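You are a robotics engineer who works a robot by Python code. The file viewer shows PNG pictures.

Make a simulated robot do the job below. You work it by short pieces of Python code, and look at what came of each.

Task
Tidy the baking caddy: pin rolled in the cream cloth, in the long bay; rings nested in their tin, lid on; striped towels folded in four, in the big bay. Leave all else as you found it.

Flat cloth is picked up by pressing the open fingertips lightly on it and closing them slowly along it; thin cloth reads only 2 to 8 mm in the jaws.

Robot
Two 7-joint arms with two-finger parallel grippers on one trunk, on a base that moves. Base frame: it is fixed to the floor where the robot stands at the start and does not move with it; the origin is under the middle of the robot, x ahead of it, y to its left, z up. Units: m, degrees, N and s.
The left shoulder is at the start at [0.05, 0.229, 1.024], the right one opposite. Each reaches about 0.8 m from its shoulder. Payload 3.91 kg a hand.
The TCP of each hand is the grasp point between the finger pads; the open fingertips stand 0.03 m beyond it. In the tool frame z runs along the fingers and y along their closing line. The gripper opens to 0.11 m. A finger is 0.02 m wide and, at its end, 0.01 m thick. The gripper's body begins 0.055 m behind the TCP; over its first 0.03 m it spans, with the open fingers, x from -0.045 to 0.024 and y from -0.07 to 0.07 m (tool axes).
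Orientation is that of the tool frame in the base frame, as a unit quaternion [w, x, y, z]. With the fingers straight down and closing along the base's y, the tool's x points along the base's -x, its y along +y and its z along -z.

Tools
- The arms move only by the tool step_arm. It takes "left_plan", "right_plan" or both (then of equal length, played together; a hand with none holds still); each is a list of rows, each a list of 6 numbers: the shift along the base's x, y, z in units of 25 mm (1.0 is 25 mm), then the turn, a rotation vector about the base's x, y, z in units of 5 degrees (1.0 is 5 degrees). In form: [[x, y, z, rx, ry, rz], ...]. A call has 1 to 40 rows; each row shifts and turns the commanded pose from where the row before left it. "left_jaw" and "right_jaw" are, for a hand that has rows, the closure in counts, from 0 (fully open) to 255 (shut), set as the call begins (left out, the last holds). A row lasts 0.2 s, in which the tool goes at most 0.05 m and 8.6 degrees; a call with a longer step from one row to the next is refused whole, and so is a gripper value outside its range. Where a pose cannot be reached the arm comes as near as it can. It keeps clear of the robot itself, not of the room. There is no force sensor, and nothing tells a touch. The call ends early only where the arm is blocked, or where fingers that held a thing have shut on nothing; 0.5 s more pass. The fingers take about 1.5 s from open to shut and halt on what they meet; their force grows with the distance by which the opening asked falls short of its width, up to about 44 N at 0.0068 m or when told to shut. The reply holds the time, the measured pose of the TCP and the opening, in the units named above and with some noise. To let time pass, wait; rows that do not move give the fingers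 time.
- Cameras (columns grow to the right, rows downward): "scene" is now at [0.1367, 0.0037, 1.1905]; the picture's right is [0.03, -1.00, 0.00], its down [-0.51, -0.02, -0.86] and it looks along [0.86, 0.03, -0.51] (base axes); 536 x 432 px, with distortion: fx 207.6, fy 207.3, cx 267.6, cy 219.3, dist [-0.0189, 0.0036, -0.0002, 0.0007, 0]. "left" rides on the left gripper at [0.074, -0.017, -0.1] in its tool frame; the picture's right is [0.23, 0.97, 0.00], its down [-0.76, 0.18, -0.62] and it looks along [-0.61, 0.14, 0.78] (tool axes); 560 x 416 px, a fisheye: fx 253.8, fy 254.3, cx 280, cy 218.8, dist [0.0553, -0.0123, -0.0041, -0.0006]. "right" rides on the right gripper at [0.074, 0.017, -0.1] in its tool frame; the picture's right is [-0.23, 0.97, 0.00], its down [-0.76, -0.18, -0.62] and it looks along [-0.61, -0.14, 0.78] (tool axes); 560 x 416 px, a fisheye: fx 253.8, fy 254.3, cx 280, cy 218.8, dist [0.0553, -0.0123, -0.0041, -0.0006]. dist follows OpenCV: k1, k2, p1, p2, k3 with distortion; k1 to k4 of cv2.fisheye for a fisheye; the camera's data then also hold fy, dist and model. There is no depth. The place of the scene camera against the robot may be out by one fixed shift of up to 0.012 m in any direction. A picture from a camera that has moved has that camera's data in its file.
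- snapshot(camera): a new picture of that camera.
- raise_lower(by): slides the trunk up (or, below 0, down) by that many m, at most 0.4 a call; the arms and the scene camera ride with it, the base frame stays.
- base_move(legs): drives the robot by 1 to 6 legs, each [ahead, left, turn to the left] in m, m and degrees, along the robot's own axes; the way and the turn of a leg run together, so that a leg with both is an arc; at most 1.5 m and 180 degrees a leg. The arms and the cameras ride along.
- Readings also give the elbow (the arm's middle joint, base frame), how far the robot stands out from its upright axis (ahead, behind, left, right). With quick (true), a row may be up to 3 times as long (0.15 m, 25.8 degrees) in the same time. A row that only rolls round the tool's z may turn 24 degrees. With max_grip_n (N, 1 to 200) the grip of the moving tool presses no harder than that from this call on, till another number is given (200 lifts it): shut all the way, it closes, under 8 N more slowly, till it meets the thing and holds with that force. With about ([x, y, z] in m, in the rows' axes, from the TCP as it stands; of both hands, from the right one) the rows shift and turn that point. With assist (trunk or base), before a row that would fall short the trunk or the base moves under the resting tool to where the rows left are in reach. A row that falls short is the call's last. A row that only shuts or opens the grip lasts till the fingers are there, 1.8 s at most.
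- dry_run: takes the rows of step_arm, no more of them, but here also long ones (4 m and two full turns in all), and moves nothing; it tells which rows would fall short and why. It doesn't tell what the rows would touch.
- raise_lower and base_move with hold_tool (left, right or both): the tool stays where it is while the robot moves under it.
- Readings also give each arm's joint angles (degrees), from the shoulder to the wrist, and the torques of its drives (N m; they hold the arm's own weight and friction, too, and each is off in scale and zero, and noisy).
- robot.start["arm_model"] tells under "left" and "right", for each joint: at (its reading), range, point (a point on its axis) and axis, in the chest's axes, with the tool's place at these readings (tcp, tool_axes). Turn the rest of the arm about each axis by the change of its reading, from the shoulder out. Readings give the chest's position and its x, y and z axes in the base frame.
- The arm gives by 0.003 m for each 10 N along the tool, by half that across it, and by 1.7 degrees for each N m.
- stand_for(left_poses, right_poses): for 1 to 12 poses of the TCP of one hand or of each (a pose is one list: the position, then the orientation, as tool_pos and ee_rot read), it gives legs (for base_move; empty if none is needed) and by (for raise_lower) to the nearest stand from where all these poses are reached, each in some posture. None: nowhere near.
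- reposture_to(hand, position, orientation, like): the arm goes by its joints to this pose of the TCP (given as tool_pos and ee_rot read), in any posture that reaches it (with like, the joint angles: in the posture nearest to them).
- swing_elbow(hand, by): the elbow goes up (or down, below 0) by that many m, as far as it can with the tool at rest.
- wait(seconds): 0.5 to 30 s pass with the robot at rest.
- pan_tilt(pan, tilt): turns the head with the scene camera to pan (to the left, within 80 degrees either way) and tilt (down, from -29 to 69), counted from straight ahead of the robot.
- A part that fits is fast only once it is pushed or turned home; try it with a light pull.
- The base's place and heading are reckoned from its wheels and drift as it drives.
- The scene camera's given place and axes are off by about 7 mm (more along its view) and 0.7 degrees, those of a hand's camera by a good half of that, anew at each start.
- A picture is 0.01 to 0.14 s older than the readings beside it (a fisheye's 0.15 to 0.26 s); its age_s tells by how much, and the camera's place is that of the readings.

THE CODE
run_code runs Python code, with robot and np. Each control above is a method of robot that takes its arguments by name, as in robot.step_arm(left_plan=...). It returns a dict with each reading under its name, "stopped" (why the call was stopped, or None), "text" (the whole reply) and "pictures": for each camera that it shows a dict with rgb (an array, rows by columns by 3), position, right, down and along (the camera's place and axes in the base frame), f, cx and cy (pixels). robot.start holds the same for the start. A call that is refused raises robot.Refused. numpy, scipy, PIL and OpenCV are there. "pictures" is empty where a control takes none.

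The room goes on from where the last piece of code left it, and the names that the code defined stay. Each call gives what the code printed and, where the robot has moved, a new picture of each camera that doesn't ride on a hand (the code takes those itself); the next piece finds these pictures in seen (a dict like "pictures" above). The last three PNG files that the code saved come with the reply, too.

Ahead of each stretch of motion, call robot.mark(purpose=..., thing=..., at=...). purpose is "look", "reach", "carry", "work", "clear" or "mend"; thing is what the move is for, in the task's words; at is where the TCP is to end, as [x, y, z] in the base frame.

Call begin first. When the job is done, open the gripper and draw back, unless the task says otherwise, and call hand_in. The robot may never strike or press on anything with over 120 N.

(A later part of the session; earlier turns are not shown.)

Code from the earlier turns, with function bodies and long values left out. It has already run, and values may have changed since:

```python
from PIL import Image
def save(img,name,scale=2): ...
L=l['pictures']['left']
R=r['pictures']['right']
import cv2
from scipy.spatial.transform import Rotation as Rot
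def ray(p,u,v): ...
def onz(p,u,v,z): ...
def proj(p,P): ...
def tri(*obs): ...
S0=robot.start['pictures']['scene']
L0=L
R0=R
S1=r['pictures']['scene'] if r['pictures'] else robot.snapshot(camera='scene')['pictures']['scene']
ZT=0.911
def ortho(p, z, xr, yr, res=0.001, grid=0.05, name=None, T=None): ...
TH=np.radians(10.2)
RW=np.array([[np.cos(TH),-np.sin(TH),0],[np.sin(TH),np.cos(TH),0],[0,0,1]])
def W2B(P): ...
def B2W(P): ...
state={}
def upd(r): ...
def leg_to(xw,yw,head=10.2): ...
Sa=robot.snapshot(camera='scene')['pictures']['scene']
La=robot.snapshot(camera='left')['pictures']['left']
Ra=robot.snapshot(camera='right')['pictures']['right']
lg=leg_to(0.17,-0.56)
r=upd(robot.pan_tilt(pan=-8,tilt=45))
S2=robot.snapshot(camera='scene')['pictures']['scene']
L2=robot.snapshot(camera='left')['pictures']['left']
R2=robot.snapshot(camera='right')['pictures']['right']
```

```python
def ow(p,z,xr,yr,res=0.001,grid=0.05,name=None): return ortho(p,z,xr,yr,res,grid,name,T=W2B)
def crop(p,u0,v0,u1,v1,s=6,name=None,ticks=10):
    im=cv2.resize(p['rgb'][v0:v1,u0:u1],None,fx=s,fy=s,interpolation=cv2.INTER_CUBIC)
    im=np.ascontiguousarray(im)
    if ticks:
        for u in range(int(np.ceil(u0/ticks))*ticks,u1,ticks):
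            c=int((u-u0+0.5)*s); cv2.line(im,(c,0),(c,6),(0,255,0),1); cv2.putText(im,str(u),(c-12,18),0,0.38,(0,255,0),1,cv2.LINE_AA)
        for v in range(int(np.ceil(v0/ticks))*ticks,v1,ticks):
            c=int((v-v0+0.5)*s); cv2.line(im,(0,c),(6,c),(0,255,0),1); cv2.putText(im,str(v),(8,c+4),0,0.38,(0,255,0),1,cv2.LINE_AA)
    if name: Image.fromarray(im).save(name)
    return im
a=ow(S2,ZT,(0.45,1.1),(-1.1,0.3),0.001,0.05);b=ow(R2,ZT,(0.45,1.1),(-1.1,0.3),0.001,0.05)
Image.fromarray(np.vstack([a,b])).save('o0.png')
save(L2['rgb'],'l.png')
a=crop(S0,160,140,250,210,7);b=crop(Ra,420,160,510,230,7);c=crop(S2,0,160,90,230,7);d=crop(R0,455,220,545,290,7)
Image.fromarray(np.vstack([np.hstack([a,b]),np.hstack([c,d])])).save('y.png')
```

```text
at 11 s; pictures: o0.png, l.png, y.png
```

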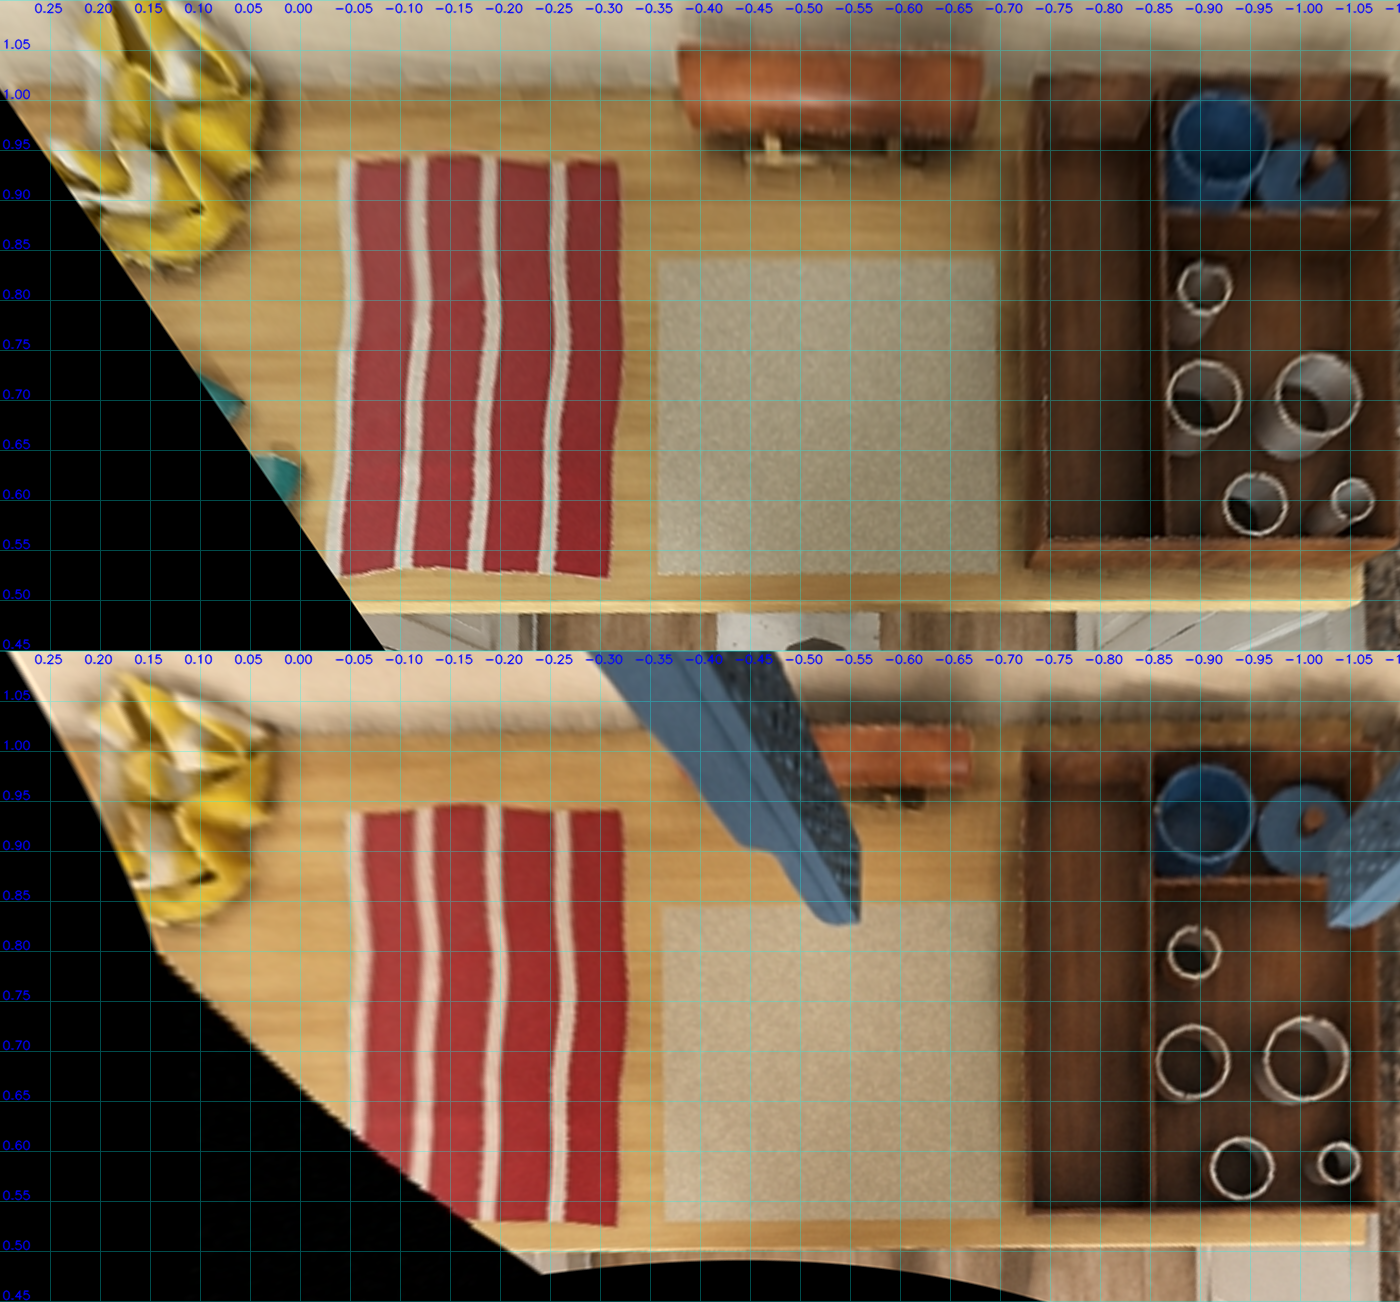

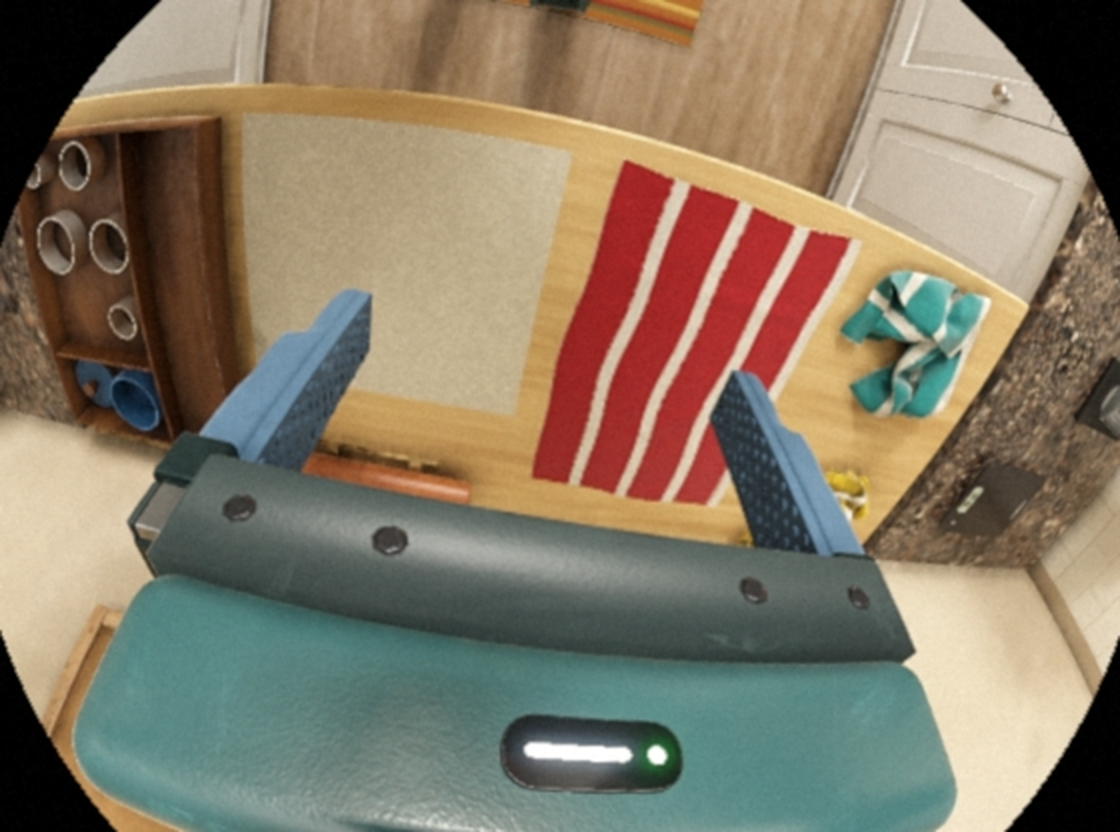

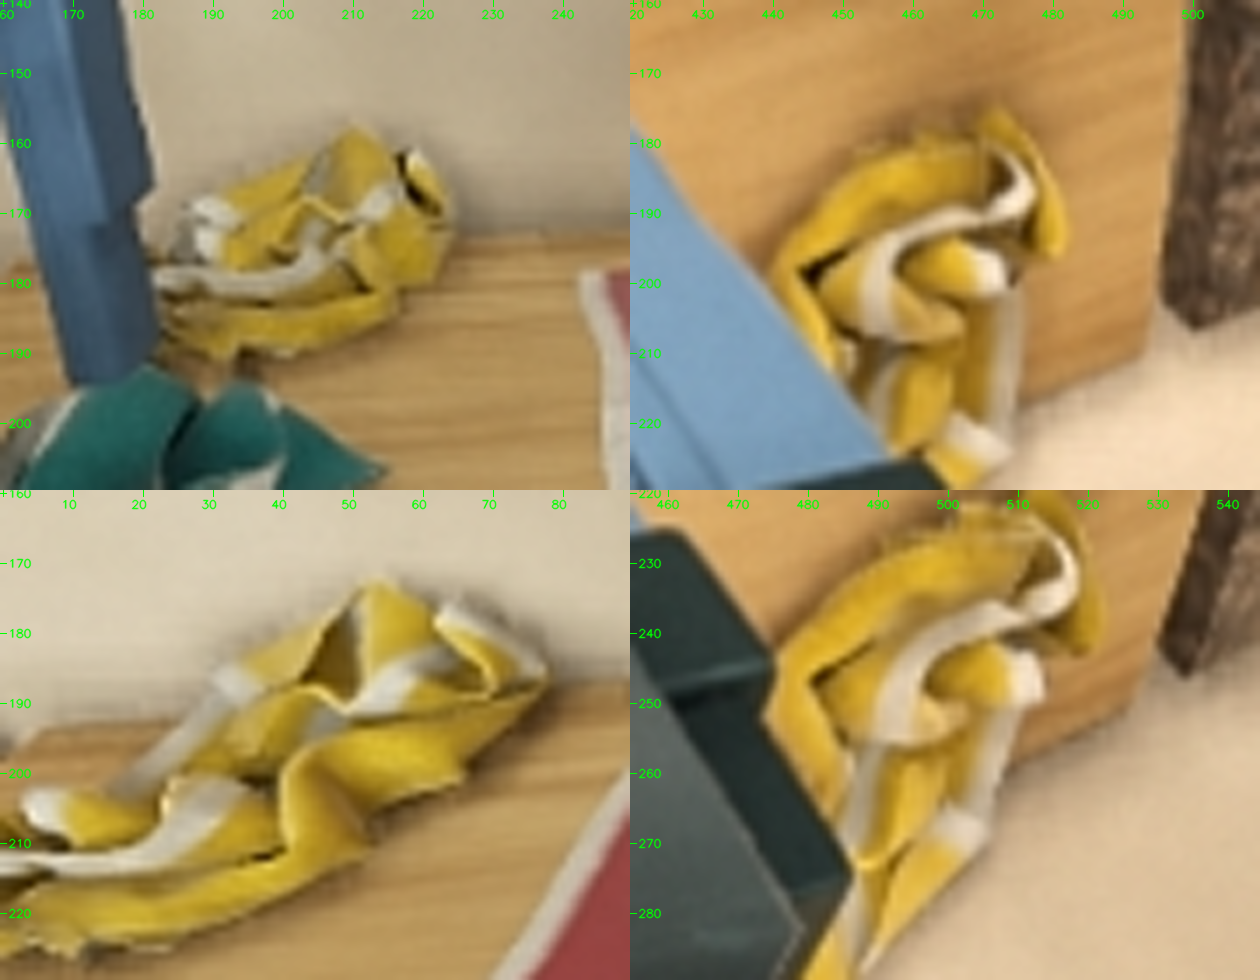

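```python
import time
a=crop(S2,180,155,290,200,10);b=crop(R2,310,175,420,235,10);c=crop(L2,140,210,250,265,10)
Image.fromarray(np.vstack([a,b,c])).save('a.png')
a=crop(L0,140,0,340,40,6);b=crop(La,140,0,340,60,6);c=crop(L2,140,0,340,60,6)
Image.fromarray(np.vstack([a,b,c])).save('b.png')
for z in (0,0.1,0.2,0.3,0.4): print(z,onz(L0,280,14,z).round(3),onz(L0,185,2,z).round(3))
```

```text
0 [0.165 0.14  0.   ] [ 0.166 -0.28   0.   ]
0.1 [0.176 0.143 0.1  ] [ 0.176 -0.243  0.1  ]
0.2 [0.186 0.145 0.2  ] [ 0.187 -0.206  0.2  ]
0.3 [0.197 0.147 0.3  ] [ 0.197 -0.169  0.3  ]
0.4 [0.208 0.15  0.4  ] [ 0.208 -0.132  0.4  ]
at 11 s; pictures: a.png, b.png
```

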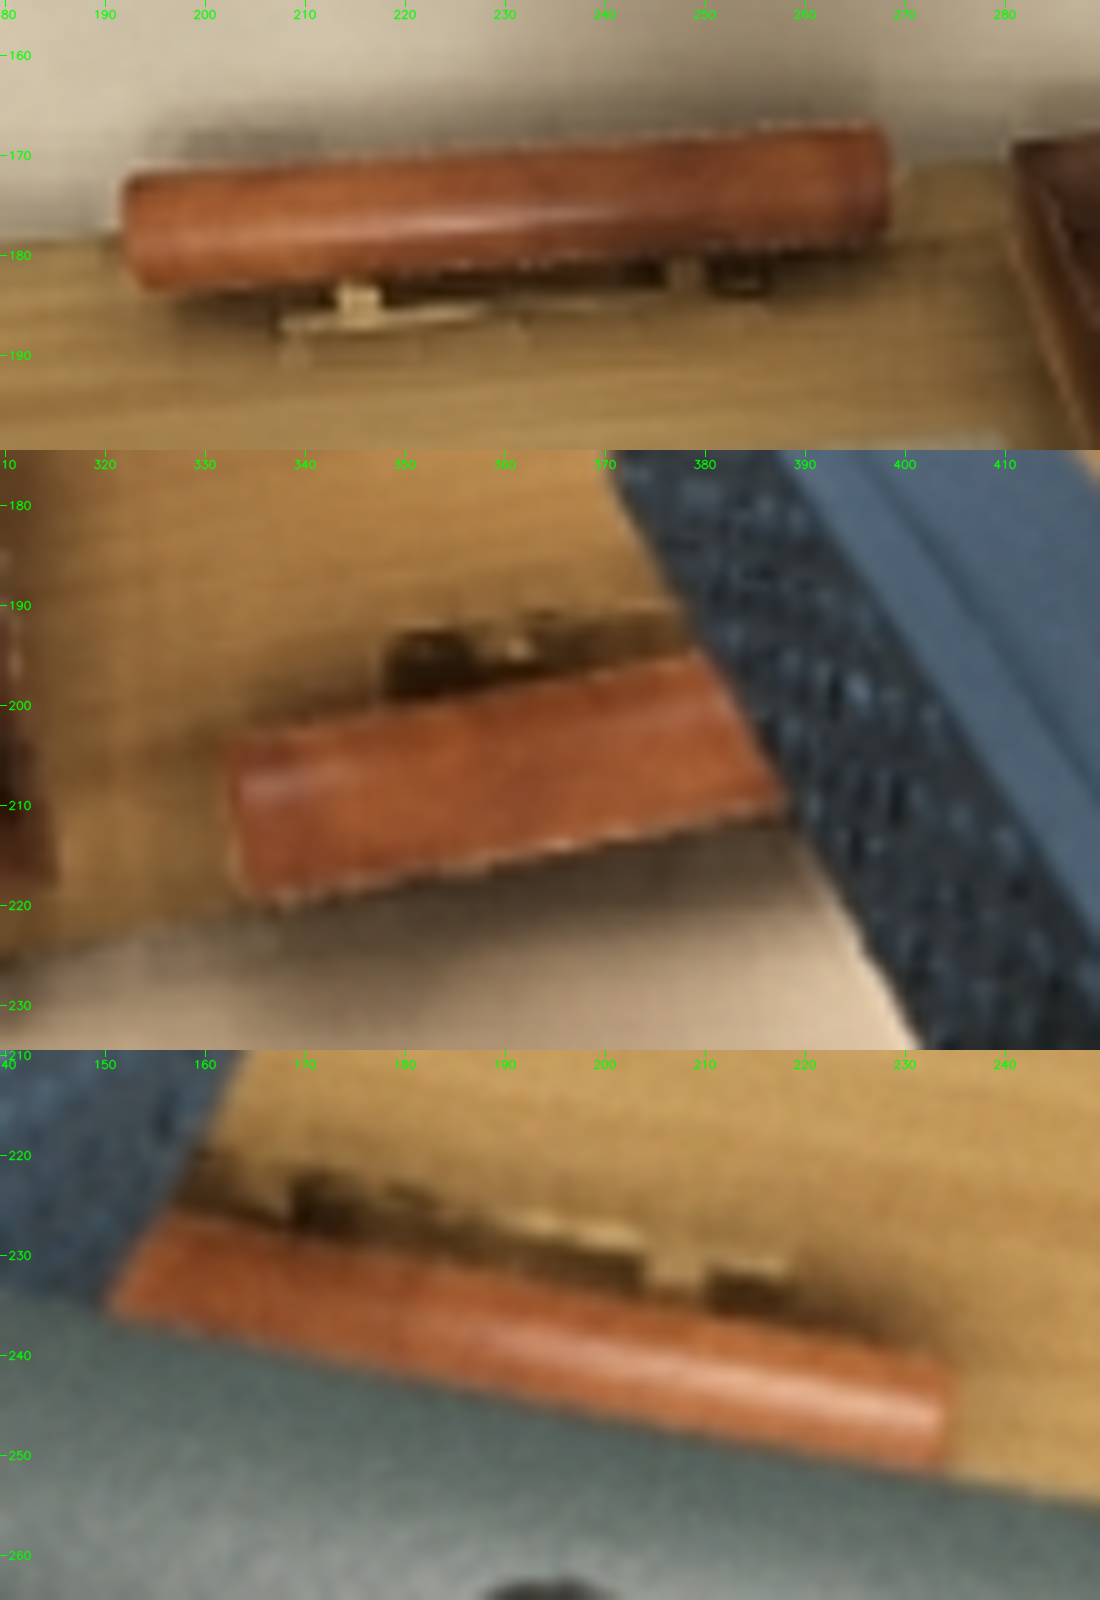

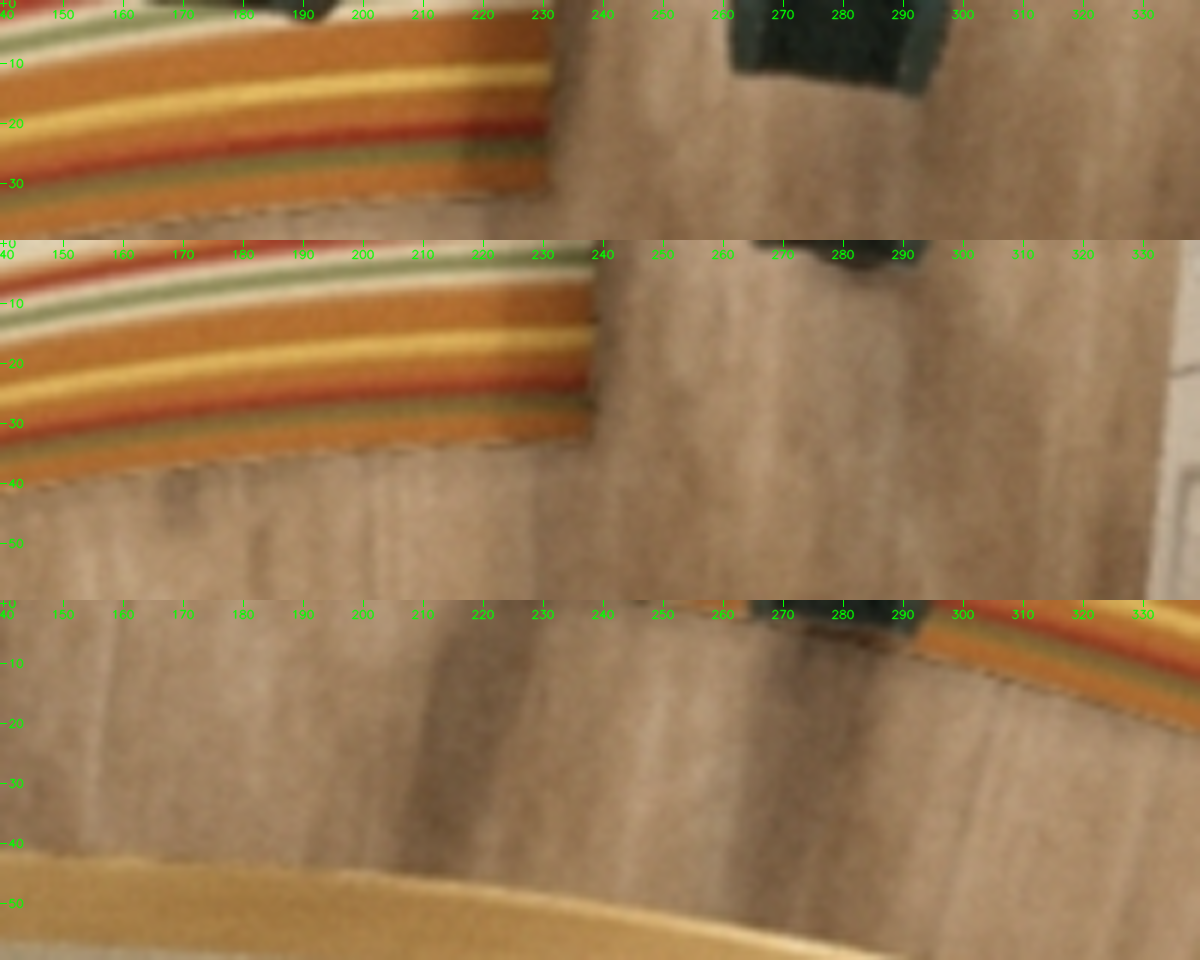

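```python
from scipy.optimize import least_squares
def rayW(p,u,v):
    o,d=ray(p,u,v); return B2W(o),B2W(d)
def onW(p,u,v,z=None): return B2W(onz(p,u,v,ZT if z is None else z))
def triW(*o):
    X,e=tri(*o); return B2W(X).round(4),e
sil=[(S2,200,171.6),(S2,230,169.3),(S2,262,167),(S2,200,183.5),(S2,230,181.4),(S2,262,178.8),
     (R2,340,202),(R2,375,195.3),(R2,340,219.3),(R2,380,211),(L2,165,226.3),(L2,195,232),(L2,228,239.5)]
def res(q):
    c=np.array([q[0],-0.53,q[1]]);a=np.array([q[3],1,0]);a/=np.linalg.norm(a);out=[]
    for p,u,v in sil:
        o,d=rayW(p,u,v);n=np.cross(d,a);n/=np.linalg.norm(n);out.append(abs((c-o)@n)-q[2])
    return out
f=least_squares(res,[0.96,0.95,0.022,0]);print(f.x,np.round(f.fun,4))
for p,u,v in[(S2,192.3,177.8),(S2,268.7,172.5),(R2,332.8,211.5),(L2,234.5,246.5)]: print(onW(p,u,v,f.x[1]).round(4))
print('table z',triW((S2,480/3,902/3),(R2,879/2,38/2),(L2,571/2,153/2)),triW((S2,917/3,839/3),(R2,575/2,67/2),(L2,243/2,113/2)),triW((S2,539/3,624/3),(R2,884/2,293/2),(L2,516/2,415/2)))
print('wall',onW(S2,150,181),onW(S2,275,170.5),onW(R2,325,222),onW(R2,470,190))
print('board',triW((S2,950/3,271/3),(L2,105/2,607/2)))
print('caddy',triW((S2,960/3,798/3),(R2,548/2,78/2),(L2,219/2,117/2)),triW((S2,1335/3,748/3),(R2,258/2,184/2)),triW((S2,845/3,508/3),(R2,630/2,437/2)))
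# arm model
AM=robot.start['arm_model']
def fk(hand,q,full=False):
    m=AM[hand];Rm=np.eye(3);t=np.zeros(3);pts=[]
    for i in range(7):
        a=np.array(m['axis'][i]);a=a/np.linalg.norm(a);p0=np.array(m['point'][i])
        pts.append(Rm@p0+t)
        Ri=Rot.from_rotvec(a*np.radians(q[i]-m['at'][i])).as_matrix()
        t=Rm@(p0-Ri@p0)+t;Rm=Rm@Ri
    P=Rm@np.array(m['tcp'])+t;A=Rm@np.array(m['tool_axes']).T
    return (P,A,np.array(pts)) if full else (P,A)
def chest():
    return np.array(state['chest position']),np.array(state['chest axes']).T
c,C=chest()
for h in('left','right'):
    P,A=fk(h,state[h+'_joint angles']);print(c+C@P,state[h+'_tool_pos'])
```

```text
[ 9.75632836e-01  9.30619173e-01  2.32620270e-02 -3.32426053e-04] [ 0.0001 -0.0005 -0.0015 -0.0036 -0.0017 -0.0011 -0.0033 -0.0024  0.0022
 -0.0003  0.0064  0.0054  0.0003]
[ 0.982  -0.39    0.9306]
[ 0.9745 -0.6762  0.9306]
[ 0.9776 -0.6723  0.9306]
[ 0.9648 -0.4072  0.9306]
table z (array([ 0.529 , -0.3617,  0.9062]), [0.0032, 0.0044, 0.004]) (array([ 0.5281, -0.6983,  0.9105]), [0.001, 0.0062, 0.0062]) (array([ 0.8421, -0.3605,  0.9103]), [0.0026, 0.0055, 0.0049])
wall [ 1.01585907 -0.22290058  0.911     ] [ 1.01608961 -0.70848142  0.911     ] [ 1.0259385  -0.69702172  0.911     ] [ 1.00733326 -0.2331211   0.911     ]
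board (array([ 1.009 , -0.8332,  1.1949]), [0.0011, 0.0011])
caddy (array([ 0.5349, -0.725 ,  0.9353]), [0.0111, 0.0047, 0.0144]) (array([ 0.5392, -1.0548,  0.9443]), [0.0041, 0.0041]) (array([ 0.9847, -0.7256,  0.9353]), [0.0031, 0.0031])
[ 0.59836989 -0.2704222   1.31367019] [0.5986, -0.2703, 1.3136]
[ 0.74378006 -0.60880624  1.36706205] [0.7433, -0.6087, 1.3674]
at 11 s; pictures: none, as the robot has not moved
```

```python
from scipy.spatial.transform import Slerp
RWr=Rot.from_matrix(RW)
def ori(yaw,fwd=0,left=0):
    """camera side at yaw (W); fingers lean forward by fwd, to the left by left (deg)"""
    c,s=np.cos(np.radians(yaw)),np.sin(np.radians(yaw))
    R=Rot.from_matrix(np.array([[c,s,0],[s,-c,0],[0,0,-1.]]).T)
    return Rot.from_rotvec([0,-np.radians(fwd),0])*Rot.from_rotvec([np.radians(left),0,0])*R
def meas(h):
    q=state[h+'_ee_rot']; return B2W(state[h+'_tool_pos']),RWr.inv()*Rot.from_quat([q[1],q[2],q[3],q[0]])
cmd={}
def sync(hs=('left','right')):
    for h in hs: cmd[h]=meas(h)
sync()
def qB(R):
    q=(RWr*R).as_quat(); return [float(q[3]),float(q[0]),float(q[1]),float(q[2])]
def sample(wps,v=0.2,w=38,smooth=True,minrows=1,start=None):
    hs=list(wps); n=len(wps[hs[0]]); P={};Rr={}
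    for h in hs:
        s0=(start or cmd)[h]; P[h]=[np.array(s0[0],float)];Rr[h]=[s0[1]]
        for p,R in wps[h]:
            P[h].append(P[h][-1] if p is None else np.array(p,float)); Rr[h].append(Rr[h][-1] if R is None else R)
    vs=np.broadcast_to(v,(n,))
    T=[0]
    for i in range(n):
        T.append(T[-1]+max(1e-3,*[max(np.linalg.norm(P[h][i+1]-P[h][i])/vs[i],np.degrees((Rr[h][i+1]*Rr[h][i].inv()).magnitude())/w) for h in hs]))
    T=np.array(T); N=max(minrows,int(np.ceil(T[-1]/0.2-1e-6))); t=np.linspace(0,T[-1],N+1)
    def sm(a):
        if not smooth: return a
        a=np.concatenate([a[:1],a[:1],a,a[-1:],a[-1:]]); return 0.25*a[:-2]+0.5*a[1:-1]+0.25*a[2:]
    out={}
    for h in hs:
        pp=sm(np.stack([np.interp(t,T,np.array(P[h])[:,k]) for k in range(3)],1))
        rr=Slerp(T,Rot.concatenate(Rr[h]))(np.clip(sm(t),0,T[-1]))
        out[h]=(pp,rr)
    return out
def torows(pp,rr):
    d=W2B(np.diff(pp,axis=0))/0.025; a=W2B((rr[1:]*rr[:-1].inv()).as_rotvec())/np.radians(5)
    return np.hstack([d,a]).round(5).tolist()
def jaw(gap): return int(np.clip(round(255*(1-gap/0.11)),0,255))
def show(hs=('left','right')):
    for h in hs:
        p,R=meas(h); e=p-cmd[h][0]
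        print(h,'pos',p.round(4),'err mm',(e*1000).round(1),'rot err %.1f'%np.degrees((R*cmd[h][1].inv()).magnitude()),'gap',state[h+'_finger_gap'],'q',state[h+'_joint angles'],'tq',state[h+'_joint torques'],'elb',B2W(state[h+'_elbow']).round(2))
def play(tr,lg=None,rg=None,dry=False,quiet=False,**kw):
    rows={h:torows(*tr[h]) for h in tr}; n=len(next(iter(rows.values())))
    if dry:
        k=int(np.ceil(n/40)); idx=list(range(0,n,k))+[n]
        r=robot.dry_run(**{h+'_plan':torows(tr[h][0][idx],tr[h][1][idx]) for h in tr}); print(n,'rows;',r['text']); return r
    for i in range(0,n,40):
        a={h+'_plan':rows[h][i:i+40] for h in tr}
        if i==0:
            if lg is not None:a['left_jaw']=jaw(lg)
            if rg is not None:a['right_jaw']=jaw(rg)
        r=upd(robot.step_arm(**a,**kw)); j=min(i+40,n)
        for h in tr: cmd[h]=(tr[h][0][j],tr[h][1][j])
        if r['stopped']:
            print('STOPPED',r['stopped']); print(r['text']); show(tr); sync(tr); raise RuntimeError('stopped')
    if not quiet: show(tr)
    return r
def go(l=None,r=None,lg=None,rg=None,v=0.2,w=38,dry=False,smooth=True,minrows=1,quiet=False,**kw):
    wps={}
    if l is not None:wps['left']=l
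    if r is not None:wps['right']=r
    return play(sample(wps,v,w,smooth,minrows),lg,rg,dry,quiet,**kw)
def grip(lg=None,rg=None,rows=1,**kw):
    tr={h:(np.array([cmd[h][0]]*(rows+1)),Rot.concatenate([cmd[h][1]]*(rows+1))) for h,g in(('left',lg),('right',rg)) if g is not None}
    return play(tr,lg,rg,**kw)
def mark(p,t,at): robot.mark(purpose=p,thing=t,at=[float(x) for x in W2B(at)])
PICS=[]
def snap(c):
    p=robot.snapshot(camera=c)['pictures'][c]; p=dict(p); p['cam']=c; p['state']=dict(state); PICS.append(p); return p
def baseW():
    x,y,h=state['robot x, y, heading']; return B2W([x,y,0])[:2].round(4),h
print(baseW())
for yaw in (90,-90):
  for fw,lf in((25,0),(25,20),(35,0)):
    r=robot.stand_for(right_poses=[list(W2B([0.97,-0.535,0.95]))+qB(ori(yaw,fw,lf))]);print(yaw,fw,lf,r['text'])
go(r=[([0.72,-0.6,1.2],ori(90,20))],dry=True)
go(l=[([0.72,-0.45,1.2],ori(90,20))],dry=True)
```

```text
(array([ 0.1732, -0.5552]), 9.6)
90 25 0 legs: [[0.075, 0.15, 0.0], [0.0, 0.0, 30.0]]
by: -0.1
90 25 20 legs: [[0.075, 0.075, 0.0], [0.0, 0.0, 30.0]]
by: -0.1
90 35 0 legs: [[0.075, 0.075, 0.0], [0.0, 0.0, 30.0]]
by: 0.0
-90 25 0 legs: [[0.075, 0.15, 0.0], [0.0, 0.0, 30.0]]
by: -0.1
-90 25 20 legs: [[0.075, 0.075, 0.0], [0.0, 0.0, 30.0]]
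by: -0.1
-90 35 0 legs: [[0.075, 0.075, 0.0], [0.0, 0.0, 30.0]]
by: 0.0
15 rows; every row is in reach
14 rows; every row is in reach
at 11 s; pictures: scene
```

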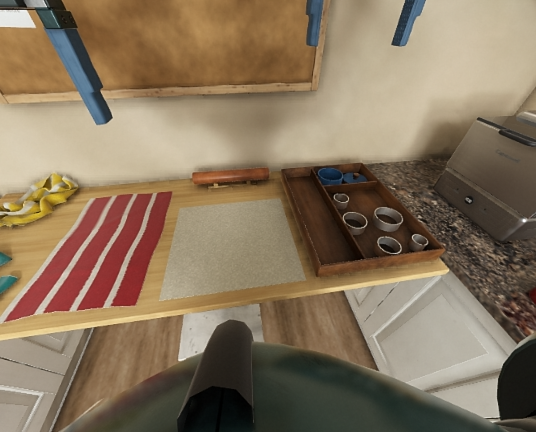

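```python
mark('reach','pin',[0.97,-0.535,0.95])
go(l=[([0.77,-0.485,1.08],ori(90,25))],lg=0.07)
p=snap('left');save(p['rgb'],'l.png')
ow(p,ZT,(0.45,1.1),(-0.9,-0.2),0.0007,0.05,'o.png');
```

```text
left pos [ 0.7703 -0.4844  1.0795] err mm [ 0.3  0.6 -0.5] rot err 0.3 gap 0.07 q [112.4, 16.3, -119.3, 79.8, 93.0, -60.1, -26.0] tq [16.55, -0.26, 5.38, -2.02, -0.39, 0.1, 0.14] elb [ 0.51 -0.26  1.33]
at 15 s; pictures: scene, l.png, o.png
```

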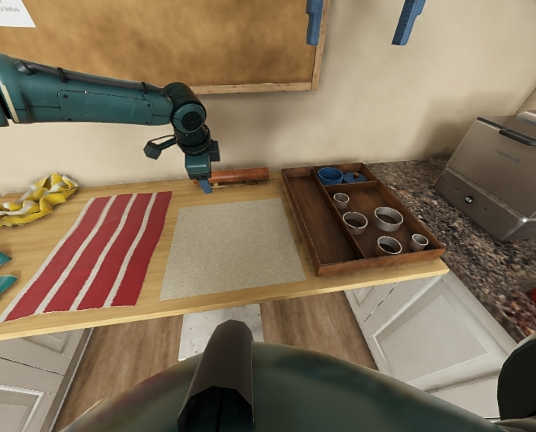

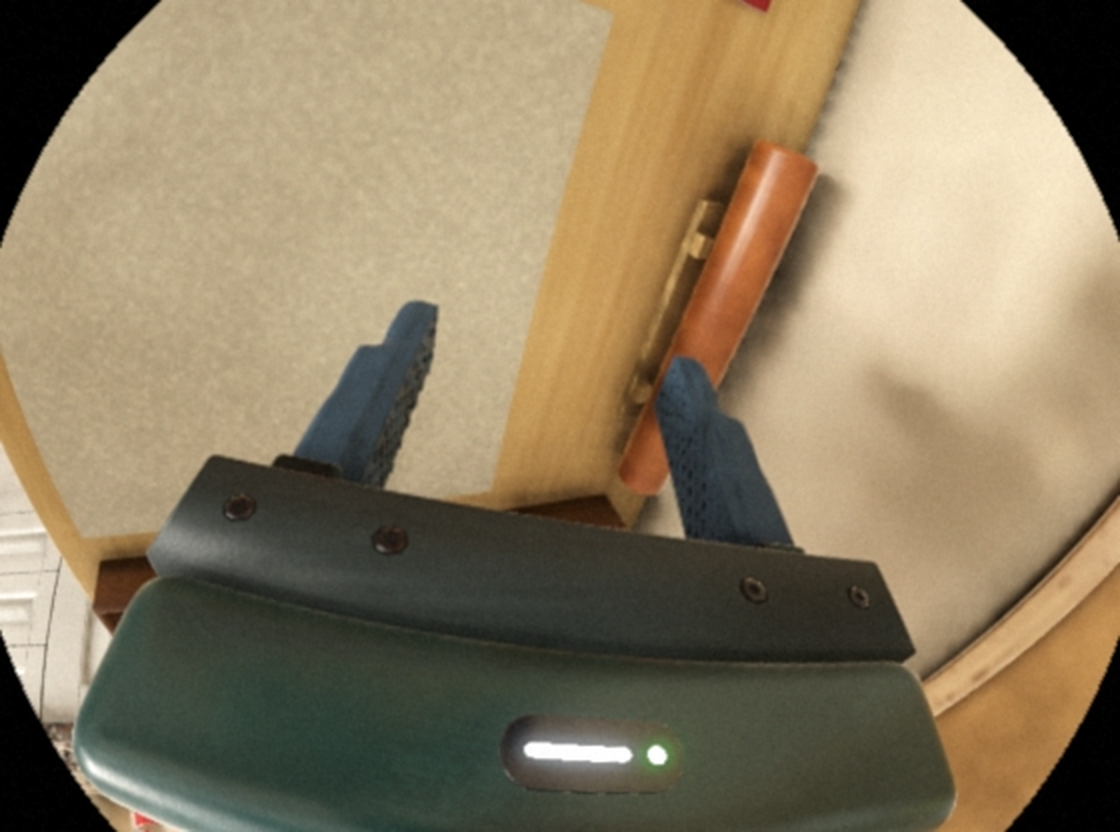

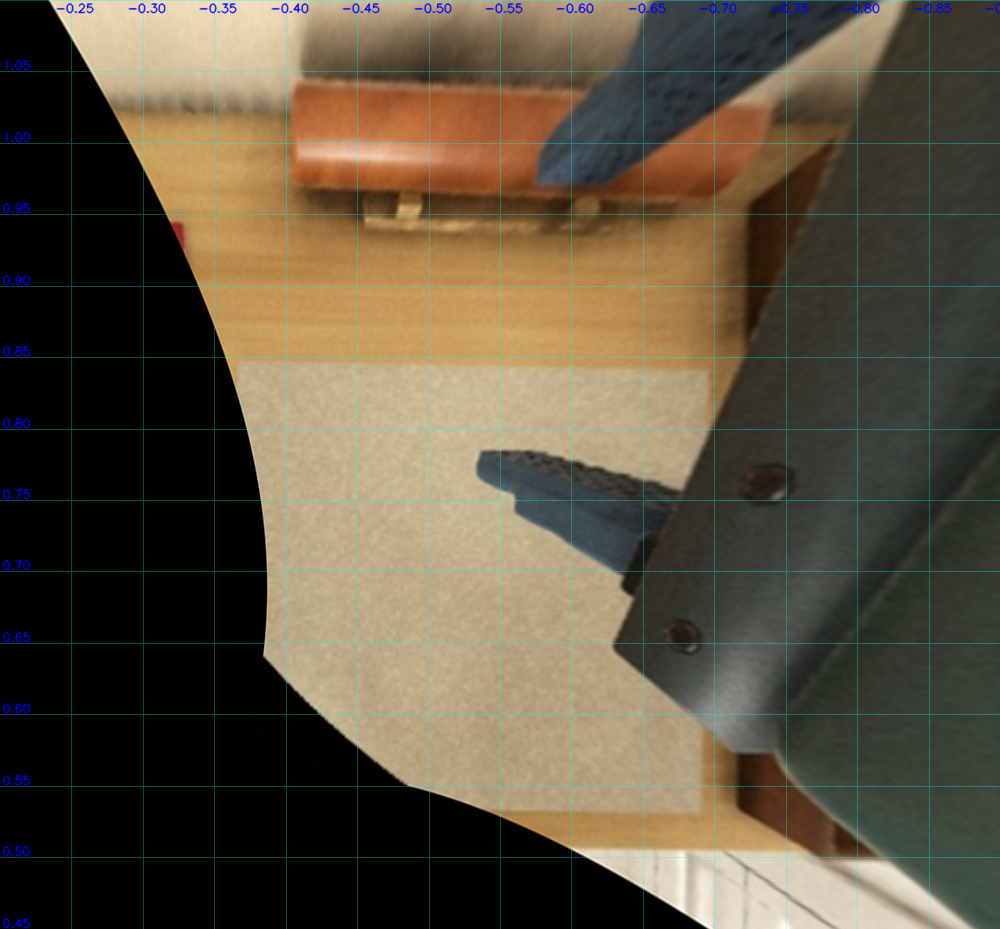

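```python
L3=p
def toolpose(p,h):
    s=p['state'];q=s[h+'_ee_rot'];return np.array(s[h+'_tool_pos']),Rot.from_quat([q[1],q[2],q[3],q[0]])
def camT(p,h):
    t,R=toolpose(p,h);Ri=R.inv()
    q=dict(p);q['position']=Ri.apply(p['position']-t)
    for k in('right','down','along'):q[k]=Ri.apply(p[k])
    return q
R3=snap('right')
def fover(p,h,gap,box,s=10):
    q=camT(p,h);print(q['position'].round(4),q['right'].round(4),q['along'].round(4))
    im=crop(p,*box,s)
    for sg in(1,-1):
        for x in(-0.01,0.01):
            for y in(0,0.01):
                pts=proj(q,np.array([[x,sg*(gap/2+y),z] for z in np.linspace(0.03,-0.05,9)]))
                pts=((pts-np.array(box[:2])+0.5)*s).astype(np.int32)
                cv2.polylines(im,[pts],False,(255,0,0),1,cv2.LINE_AA)
                for a in pts: cv2.circle(im,tuple(int(t) for t in a),2,(255,255,0),-1)
    return im
L2['state']=dict(R3['state'])
a=np.hstack([fover(L3,'left',0.07,(160,135,240,215)),fover(L3,'left',0.07,(310,165,390,245))])
b=np.hstack([fover(R3,'right',0.11,(140,175,220,255)),fover(R3,'right',0.11,(360,135,440,215))])
Image.fromarray(np.vstack([a,b])).save('a.png')
```

```text
[ 0.0735 -0.0169 -0.1008] [2.261e-01 9.740e-01 7.000e-04] [-0.6069  0.1404  0.7822]
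[ 0.0735 -0.0169 -0.1008] [2.261e-01 9.740e-01 7.000e-04] [-0.6069  0.1404  0.7822]
[ 0.0736  0.0167 -0.1008] [-2.262e-01  9.741e-01  6.000e-04] [-0.6071 -0.1415  0.7819]
[ 0.0736  0.0167 -0.1008] [-2.262e-01  9.741e-01  6.000e-04] [-0.6071 -0.1415  0.7819]
at 15 s; pictures: a.png
```

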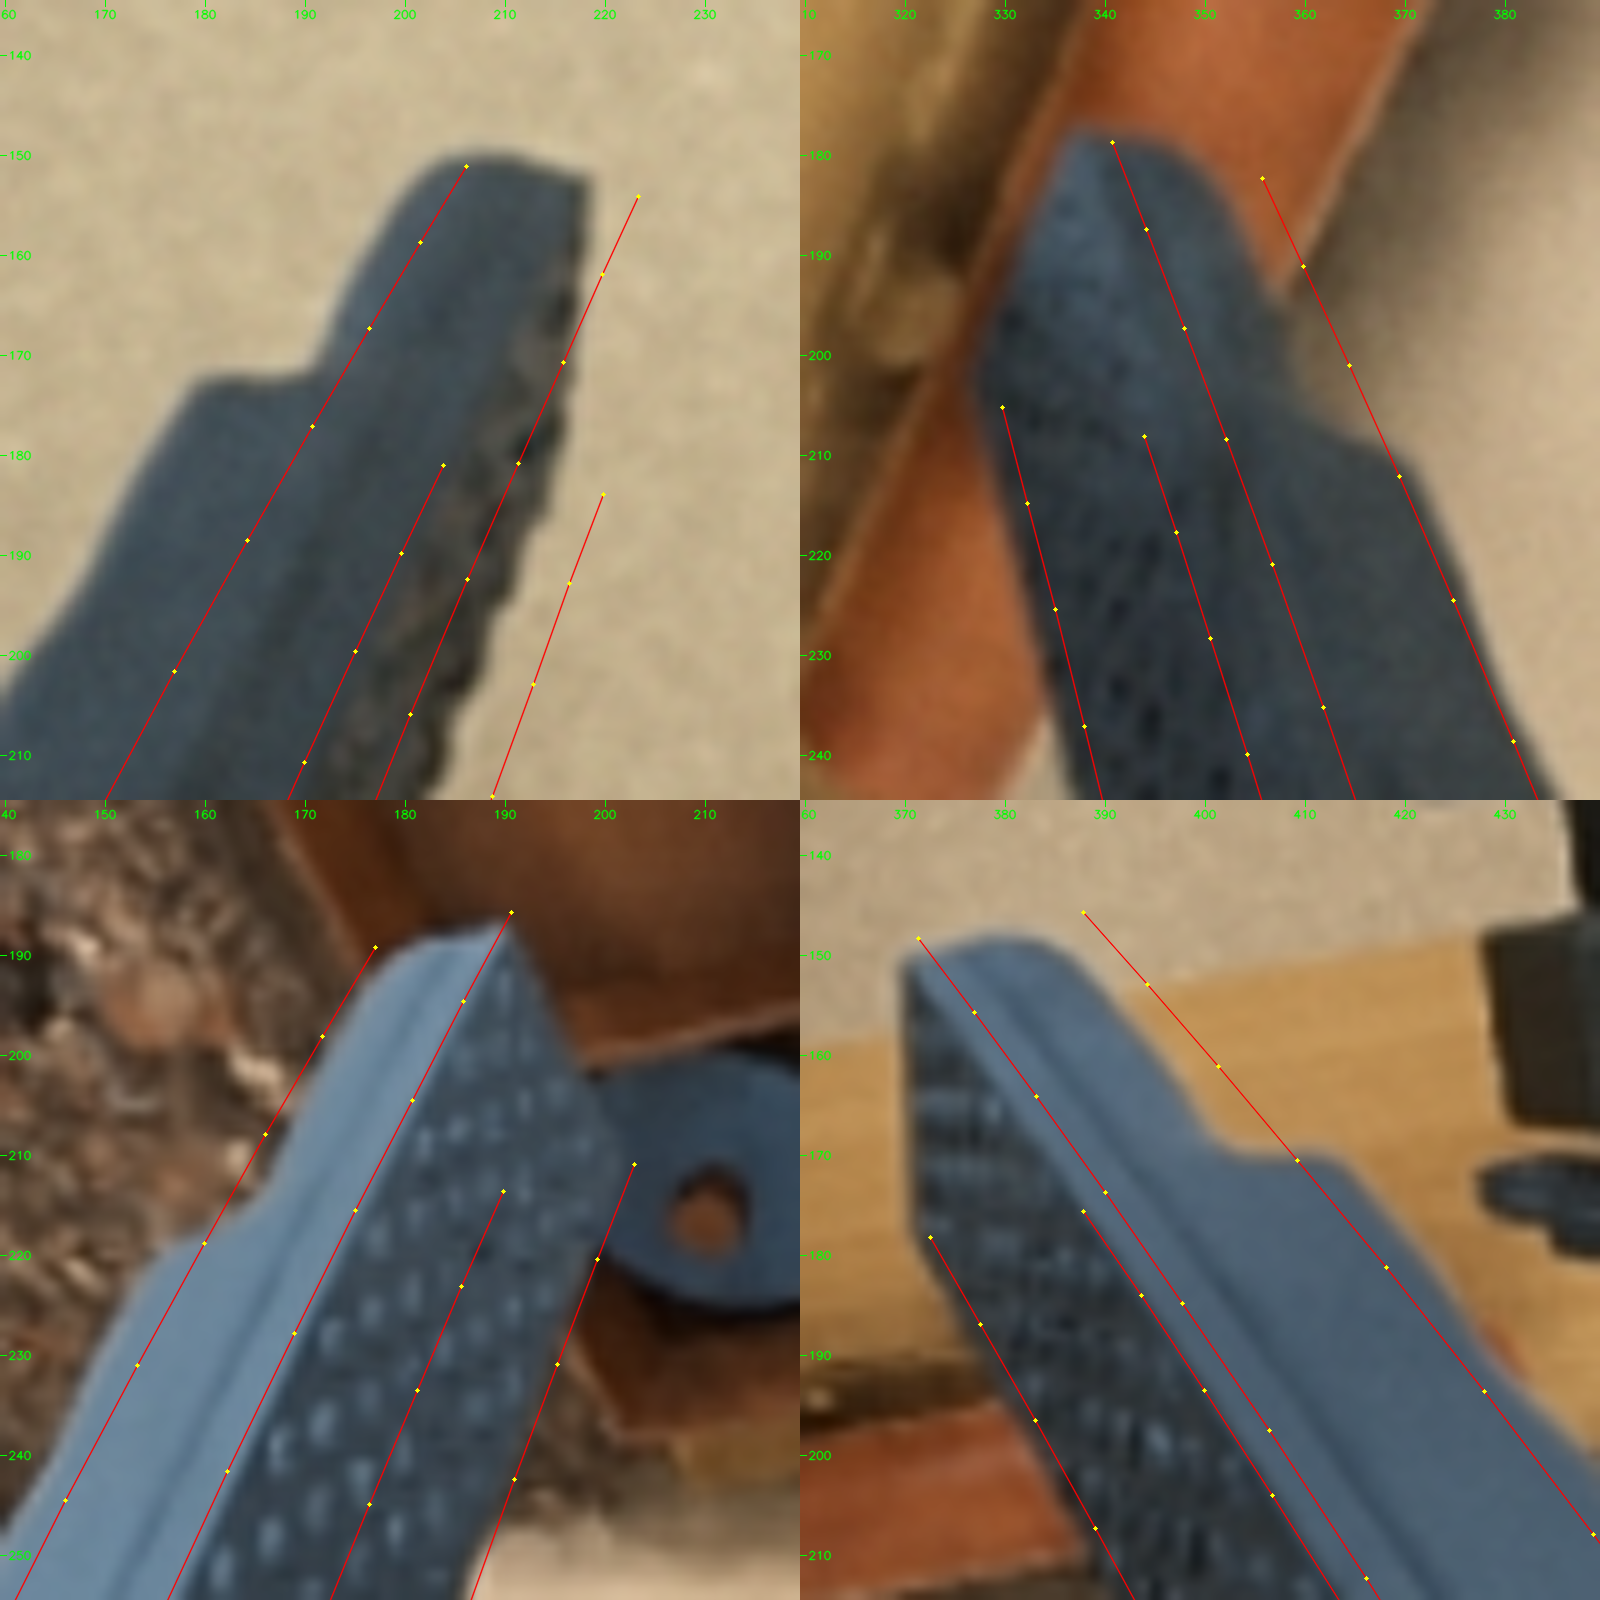

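```python
def patch(p,c,z=ZT,h=0.03,res=0.001):
    return ortho(p,z,(c[0]-h,c[0]+h-1e-9),(c[1]-h,c[1]+h-1e-9),res,0,None,T=W2B)
def ncc(pa,pb,c,h=0.022,s=0.018):
    A=patch(pa,c,h=h).astype(np.float32);B=patch(pb,c,h=h+s).astype(np.float32)
    if (A.sum(2)<25).any() or (B.sum(2)<25).mean()>0.02: return None
    f=lambda I:cv2.GaussianBlur(np.log(I+10),(0,0),1.5)
    m=cv2.matchTemplate(f(B),f(A),cv2.TM_CCOEFF_NORMED);i,j=np.unravel_index(m.argmax(),m.shape)
    if m.max()<0.85 or min(i,j)==0 or i==m.shape[0]-1 or j==m.shape[1]-1: return None
    di=0.5*(m[i-1,j]-m[i+1,j])/(m[i-1,j]-2*m[i,j]+m[i+1,j]);dj=0.5*(m[i,j-1]-m[i,j+1])/(m[i,j-1]-2*m[i,j]+m[i,j+1])
    return np.array([c[0]-(i+di-s*1000)/1000,c[1]-(j+dj-s*1000)/1000,ZT])
feats=[(0.53,-0.362),(0.53,-0.70),(0.846,-0.362),(0.848,-0.70),(0.526,-0.317),(0.94,-0.322),(0.53,-0.25),(0.53,-0.185),(0.942,-0.26),(0.945,-0.19),(0.942,-0.123),(0.94,-0.055)]
views=[('scene',S2,1),('right',R2,1),('left',L2,1),('left',L3,1),('scene',S0,0),('scene',S1,0),('scene',Sa,0),('left',L0,0),('right',R0,0),('left',La,0),('right',Ra,0)]
obs=[]
for k,c in enumerate(feats):
    for vi,(cam,pv,g) in enumerate(views):
        X=np.array([c[0],c[1],ZT]) if pv is R2 else ncc(R2,pv,c)
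        if X is not None: obs.append((vi,k,proj(pv,W2B(X))))
print([sum(o[0]==i for o in obs) for i in range(len(views))])
def corr(p,d,drift=None):
    M=np.array([p['right'],p['down'],p['along']]).T; U,_,Vt=np.linalg.svd(M); M=U@Vt
    q=dict(p);q['position']=p['position']+M@d[:3];M=M@Rot.from_rotvec(d[3:6]).as_matrix()
    if drift is not None:
        Rz=Rot.from_rotvec([0,0,drift[2]]).as_matrix();q['position']=Rz@q['position']+np.array([drift[0],drift[1],0]);M=Rz@M
    q['right'],q['down'],q['along']=M.T;return q
LT=camT(L3,'left');RT=camT(R3,'right')
tips=[('left',[.01,-.035,.03],218.7,152.2),('left',[.01,.035,.03],336,177),('left',[-.01,.035,.03],326.3,202.5),('left',[-.01,-.035,.03],214.7,182),
      ('right',[.01,-.055,.03],190.3,186.7),('right',[-.01,-.055,.03],202.5,211.5),('right',[.01,.055,.03],369.3,150.5),('right',[-.01,.055,.03],371,179.5)]
scr={'left':np.array([(240,508),(389,540),(753,590),(858,596)])/2-0.25,'right':np.array([(253,602),(356,596),(714,550),(865,519)])/2-0.25}
nv=len(views);nf=len(feats)
def unpack(x):
    return dict(left=x[0:6],right=x[6:12],scene=x[12:18]),x[18:21],x[21],x[22:26],x[26:26+2*nf].reshape(-1,2),x[26+2*nf:].reshape(nv,6)
def resid(x):
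    D,dr,z0,sc,F,V=unpack(x);out=[]
    cv=[corr(pv,D[cam]+V[i],dr if g==0 else None) for i,(cam,pv,g) in enumerate(views)]
    for vi,k,uv in obs: out+=list((proj(cv[vi],W2B([F[k,0],F[k,1],z0]))-uv)/0.4)
    ct={'left':corr(LT,D['left']),'right':corr(RT,D['right'])}
    for h,X,u,v in tips: out+=list((proj(ct[h],X)-[u,v])/0.7)
    S=np.array([[sc[0],y,sc[1]] for y in(-sc[2],-sc[3],sc[3],sc[2])])
    for h in ct: out+=list((proj(ct[h],S)-scr[h]).ravel()/0.7)
    for h,(a,b) in dict(left=(.0025,.004),right=(.0025,.004),scene=(.007,.008)).items(): out+=list(D[h][:3]/a)+list(D[h][3:]/b)
    out+=list(dr/[.01,.01,.01]);out+=list((V/[.0015,.0015,.0015,.002,.002,.002]).ravel());out.append((sc[0]-0.024)/0.002)
    return np.array(out)
x0=np.concatenate([np.zeros(21),[ZT],[0.024,-0.065,0.05,0.025],np.ravel(feats),np.zeros(nv*6)])
f=least_squares(resid,x0,loss='soft_l1',x_scale=0.003)
CAL,dr,z0,sc,F,V=unpack(f.x)
for h in CAL: print(h,(CAL[h][:3]*1000).round(1),np.degrees(CAL[h][3:]).round(2))
print(dr,z0,sc,np.sqrt(np.mean(f.fun**2)));print(F.round(4))
```

```text
[11, 12, 10, 1, 7, 10, 9, 2, 4, 2, 10]
left [ 1.2  0.3 -0.5] [-0.4   0.64 -0.33]
right [ 0.1 -0.4 -1.2] [0.09 0.15 0.13]
scene [-0.7  5.   3.5] [ 0.55 -0.08 -0.2 ]
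[ 0.00711987 -0.00222192 -0.00441901] 0.9096261178919677 [ 0.02352686 -0.06301936  0.04477219  0.0246334 ] 0.7570934411186224
[[ 0.5279 -0.3569]
 [ 0.5281 -0.6983]
 [ 0.8468 -0.358 ]
 [ 0.8461 -0.7001]
 [ 0.5253 -0.3116]
 [ 0.9418 -0.3168]
 [ 0.5295 -0.244 ]
 [ 0.5288 -0.1781]
 [ 0.9441 -0.2549]
 [ 0.9475 -0.1838]
 [ 0.9449 -0.1158]
 [ 0.9432 -0.0472]]
at 15 s; pictures: none, as the robot has not moved
```

```python
ZT=0.909
def cal(p,c):
    q=corr(p,CAL[c]);q['raw']=p;return q
def snap(c):
    p=dict(robot.snapshot(camera=c)['pictures'][c]); p['cam']=c; p['state']=dict(state); p=cal(p,c); PICS.append(p); return p
S2c,R2c,L2c,L3c=cal(S2,'scene'),cal(R2,'right'),cal(L2,'left'),cal(L3,'left')
mp={id(S2):S2c,id(R2):R2c,id(L2):L2c}
sil=[(mp[id(p)],u,v) for p,u,v in sil]
im=crop(L3c,300,60,420,255,7,'a.png')
```

```text
at 15 s; pictures: a.png
```

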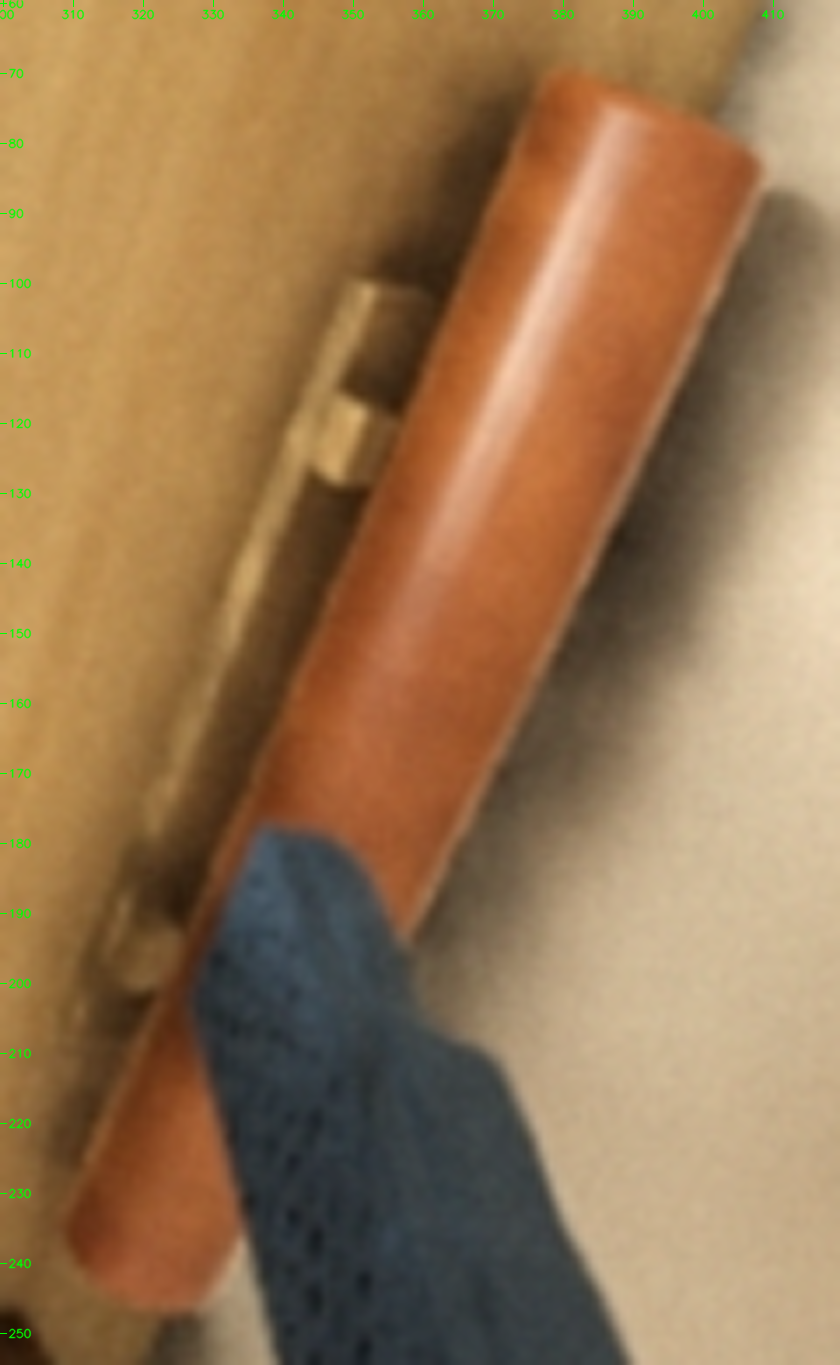

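```python
sil2=sil+[(L3c,373.5,80),(L3c,355,125),(L3c,338,165),(L3c,314,224),(L3c,406,90),(L3c,387,133),(L3c,366,177)]
def fitcyl(sil,x0,y0=-0.53):
    def res(q):
        c=np.array([q[0],y0,q[1]]);a=np.array([q[3],1,0]);a/=np.linalg.norm(a);out=[]
        for p,u,v in sil:
            o,d=rayW(p,u,v);n=np.cross(d,a);n/=np.linalg.norm(n);out.append(abs((c-o)@n)-q[2])
        return out
    f=least_squares(res,x0);print(f.x.round(4),np.round(f.fun,4));return f.x
q=fitcyl(sil2,[0.96,0.95,0.022,0])
for p,u,v in[(S2c,192.3,177.8),(S2c,268.7,172.5),(R2c,332.8,211.5),(L2c,234.5,246.5),(L3c,394,76)]: print(onW(p,u,v,q[1]).round(4))
print('wall',onW(S2c,150,181),onW(S2c,275,170.5),onW(R2c,325,222),onW(R2c,470,190),onW(L3c,405,68))
print('rest',onW(L3c,350,100,ZT+0.005),onW(L3c,347,122,ZT+0.015),onW(L3c,319,195,ZT+0.015))
# what of the robot's own body shows in the pictures so far
for nm,p,uvs in(('scene',S2c,[(232,320),(270,343)]),):
    for u,v in uvs:
        print([ (onW(p,u,v,z)[0]-baseW()[0][0]).round(3) for z in (1.3,1.2,1.1,0.9)])
print([ (onW(L2c,230,0,z)[0]-baseW()[0][0]).round(3) for z in (1.3,1.2,1.1,0.9,0.5,0.1)])
print(state['stands out'])
```

```text
[0.9761 0.9346 0.0222 0.0141] [-0.0021 -0.0014 -0.001   0.0005  0.0011  0.0002 -0.0001  0.0016  0.001
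 -0.0024  0.0048  0.005   0.0012 -0.0038 -0.0031 -0.0025 -0.0048  0.0018
  0.002   0.002 ]
[ 0.9779 -0.3897  0.9346]
[ 0.9727 -0.6734  0.9346]
[ 0.9735 -0.6704  0.9346]
[ 0.9668 -0.3971  0.9346]
[ 0.9833 -0.4063  0.9346]
wall [ 1.02064081 -0.21956809  0.909     ] [ 1.02485079 -0.70738222  0.909     ] [ 1.0264973  -0.69464856  0.909     ] [ 1.00937253 -0.22725879  0.909     ] [ 1.0295451  -0.38826998  0.909     ]
rest [ 0.94517432 -0.45597801  0.914     ] [ 0.94429956 -0.48312778  0.924     ] [ 0.94530121 -0.60042506  0.924     ]
[np.float64(0.143), np.float64(0.18), np.float64(0.218), np.float64(0.293)]
[np.float64(0.136), np.float64(0.161), np.float64(0.187), np.float64(0.238)]
[np.float64(0.28), np.float64(0.267), np.float64(0.255), np.float64(0.231), np.float64(0.183), np.float64(0.134)]
[0.66, 0.3, 0.37, 0.4]
at 15 s; pictures: none, as the robot has not moved
```

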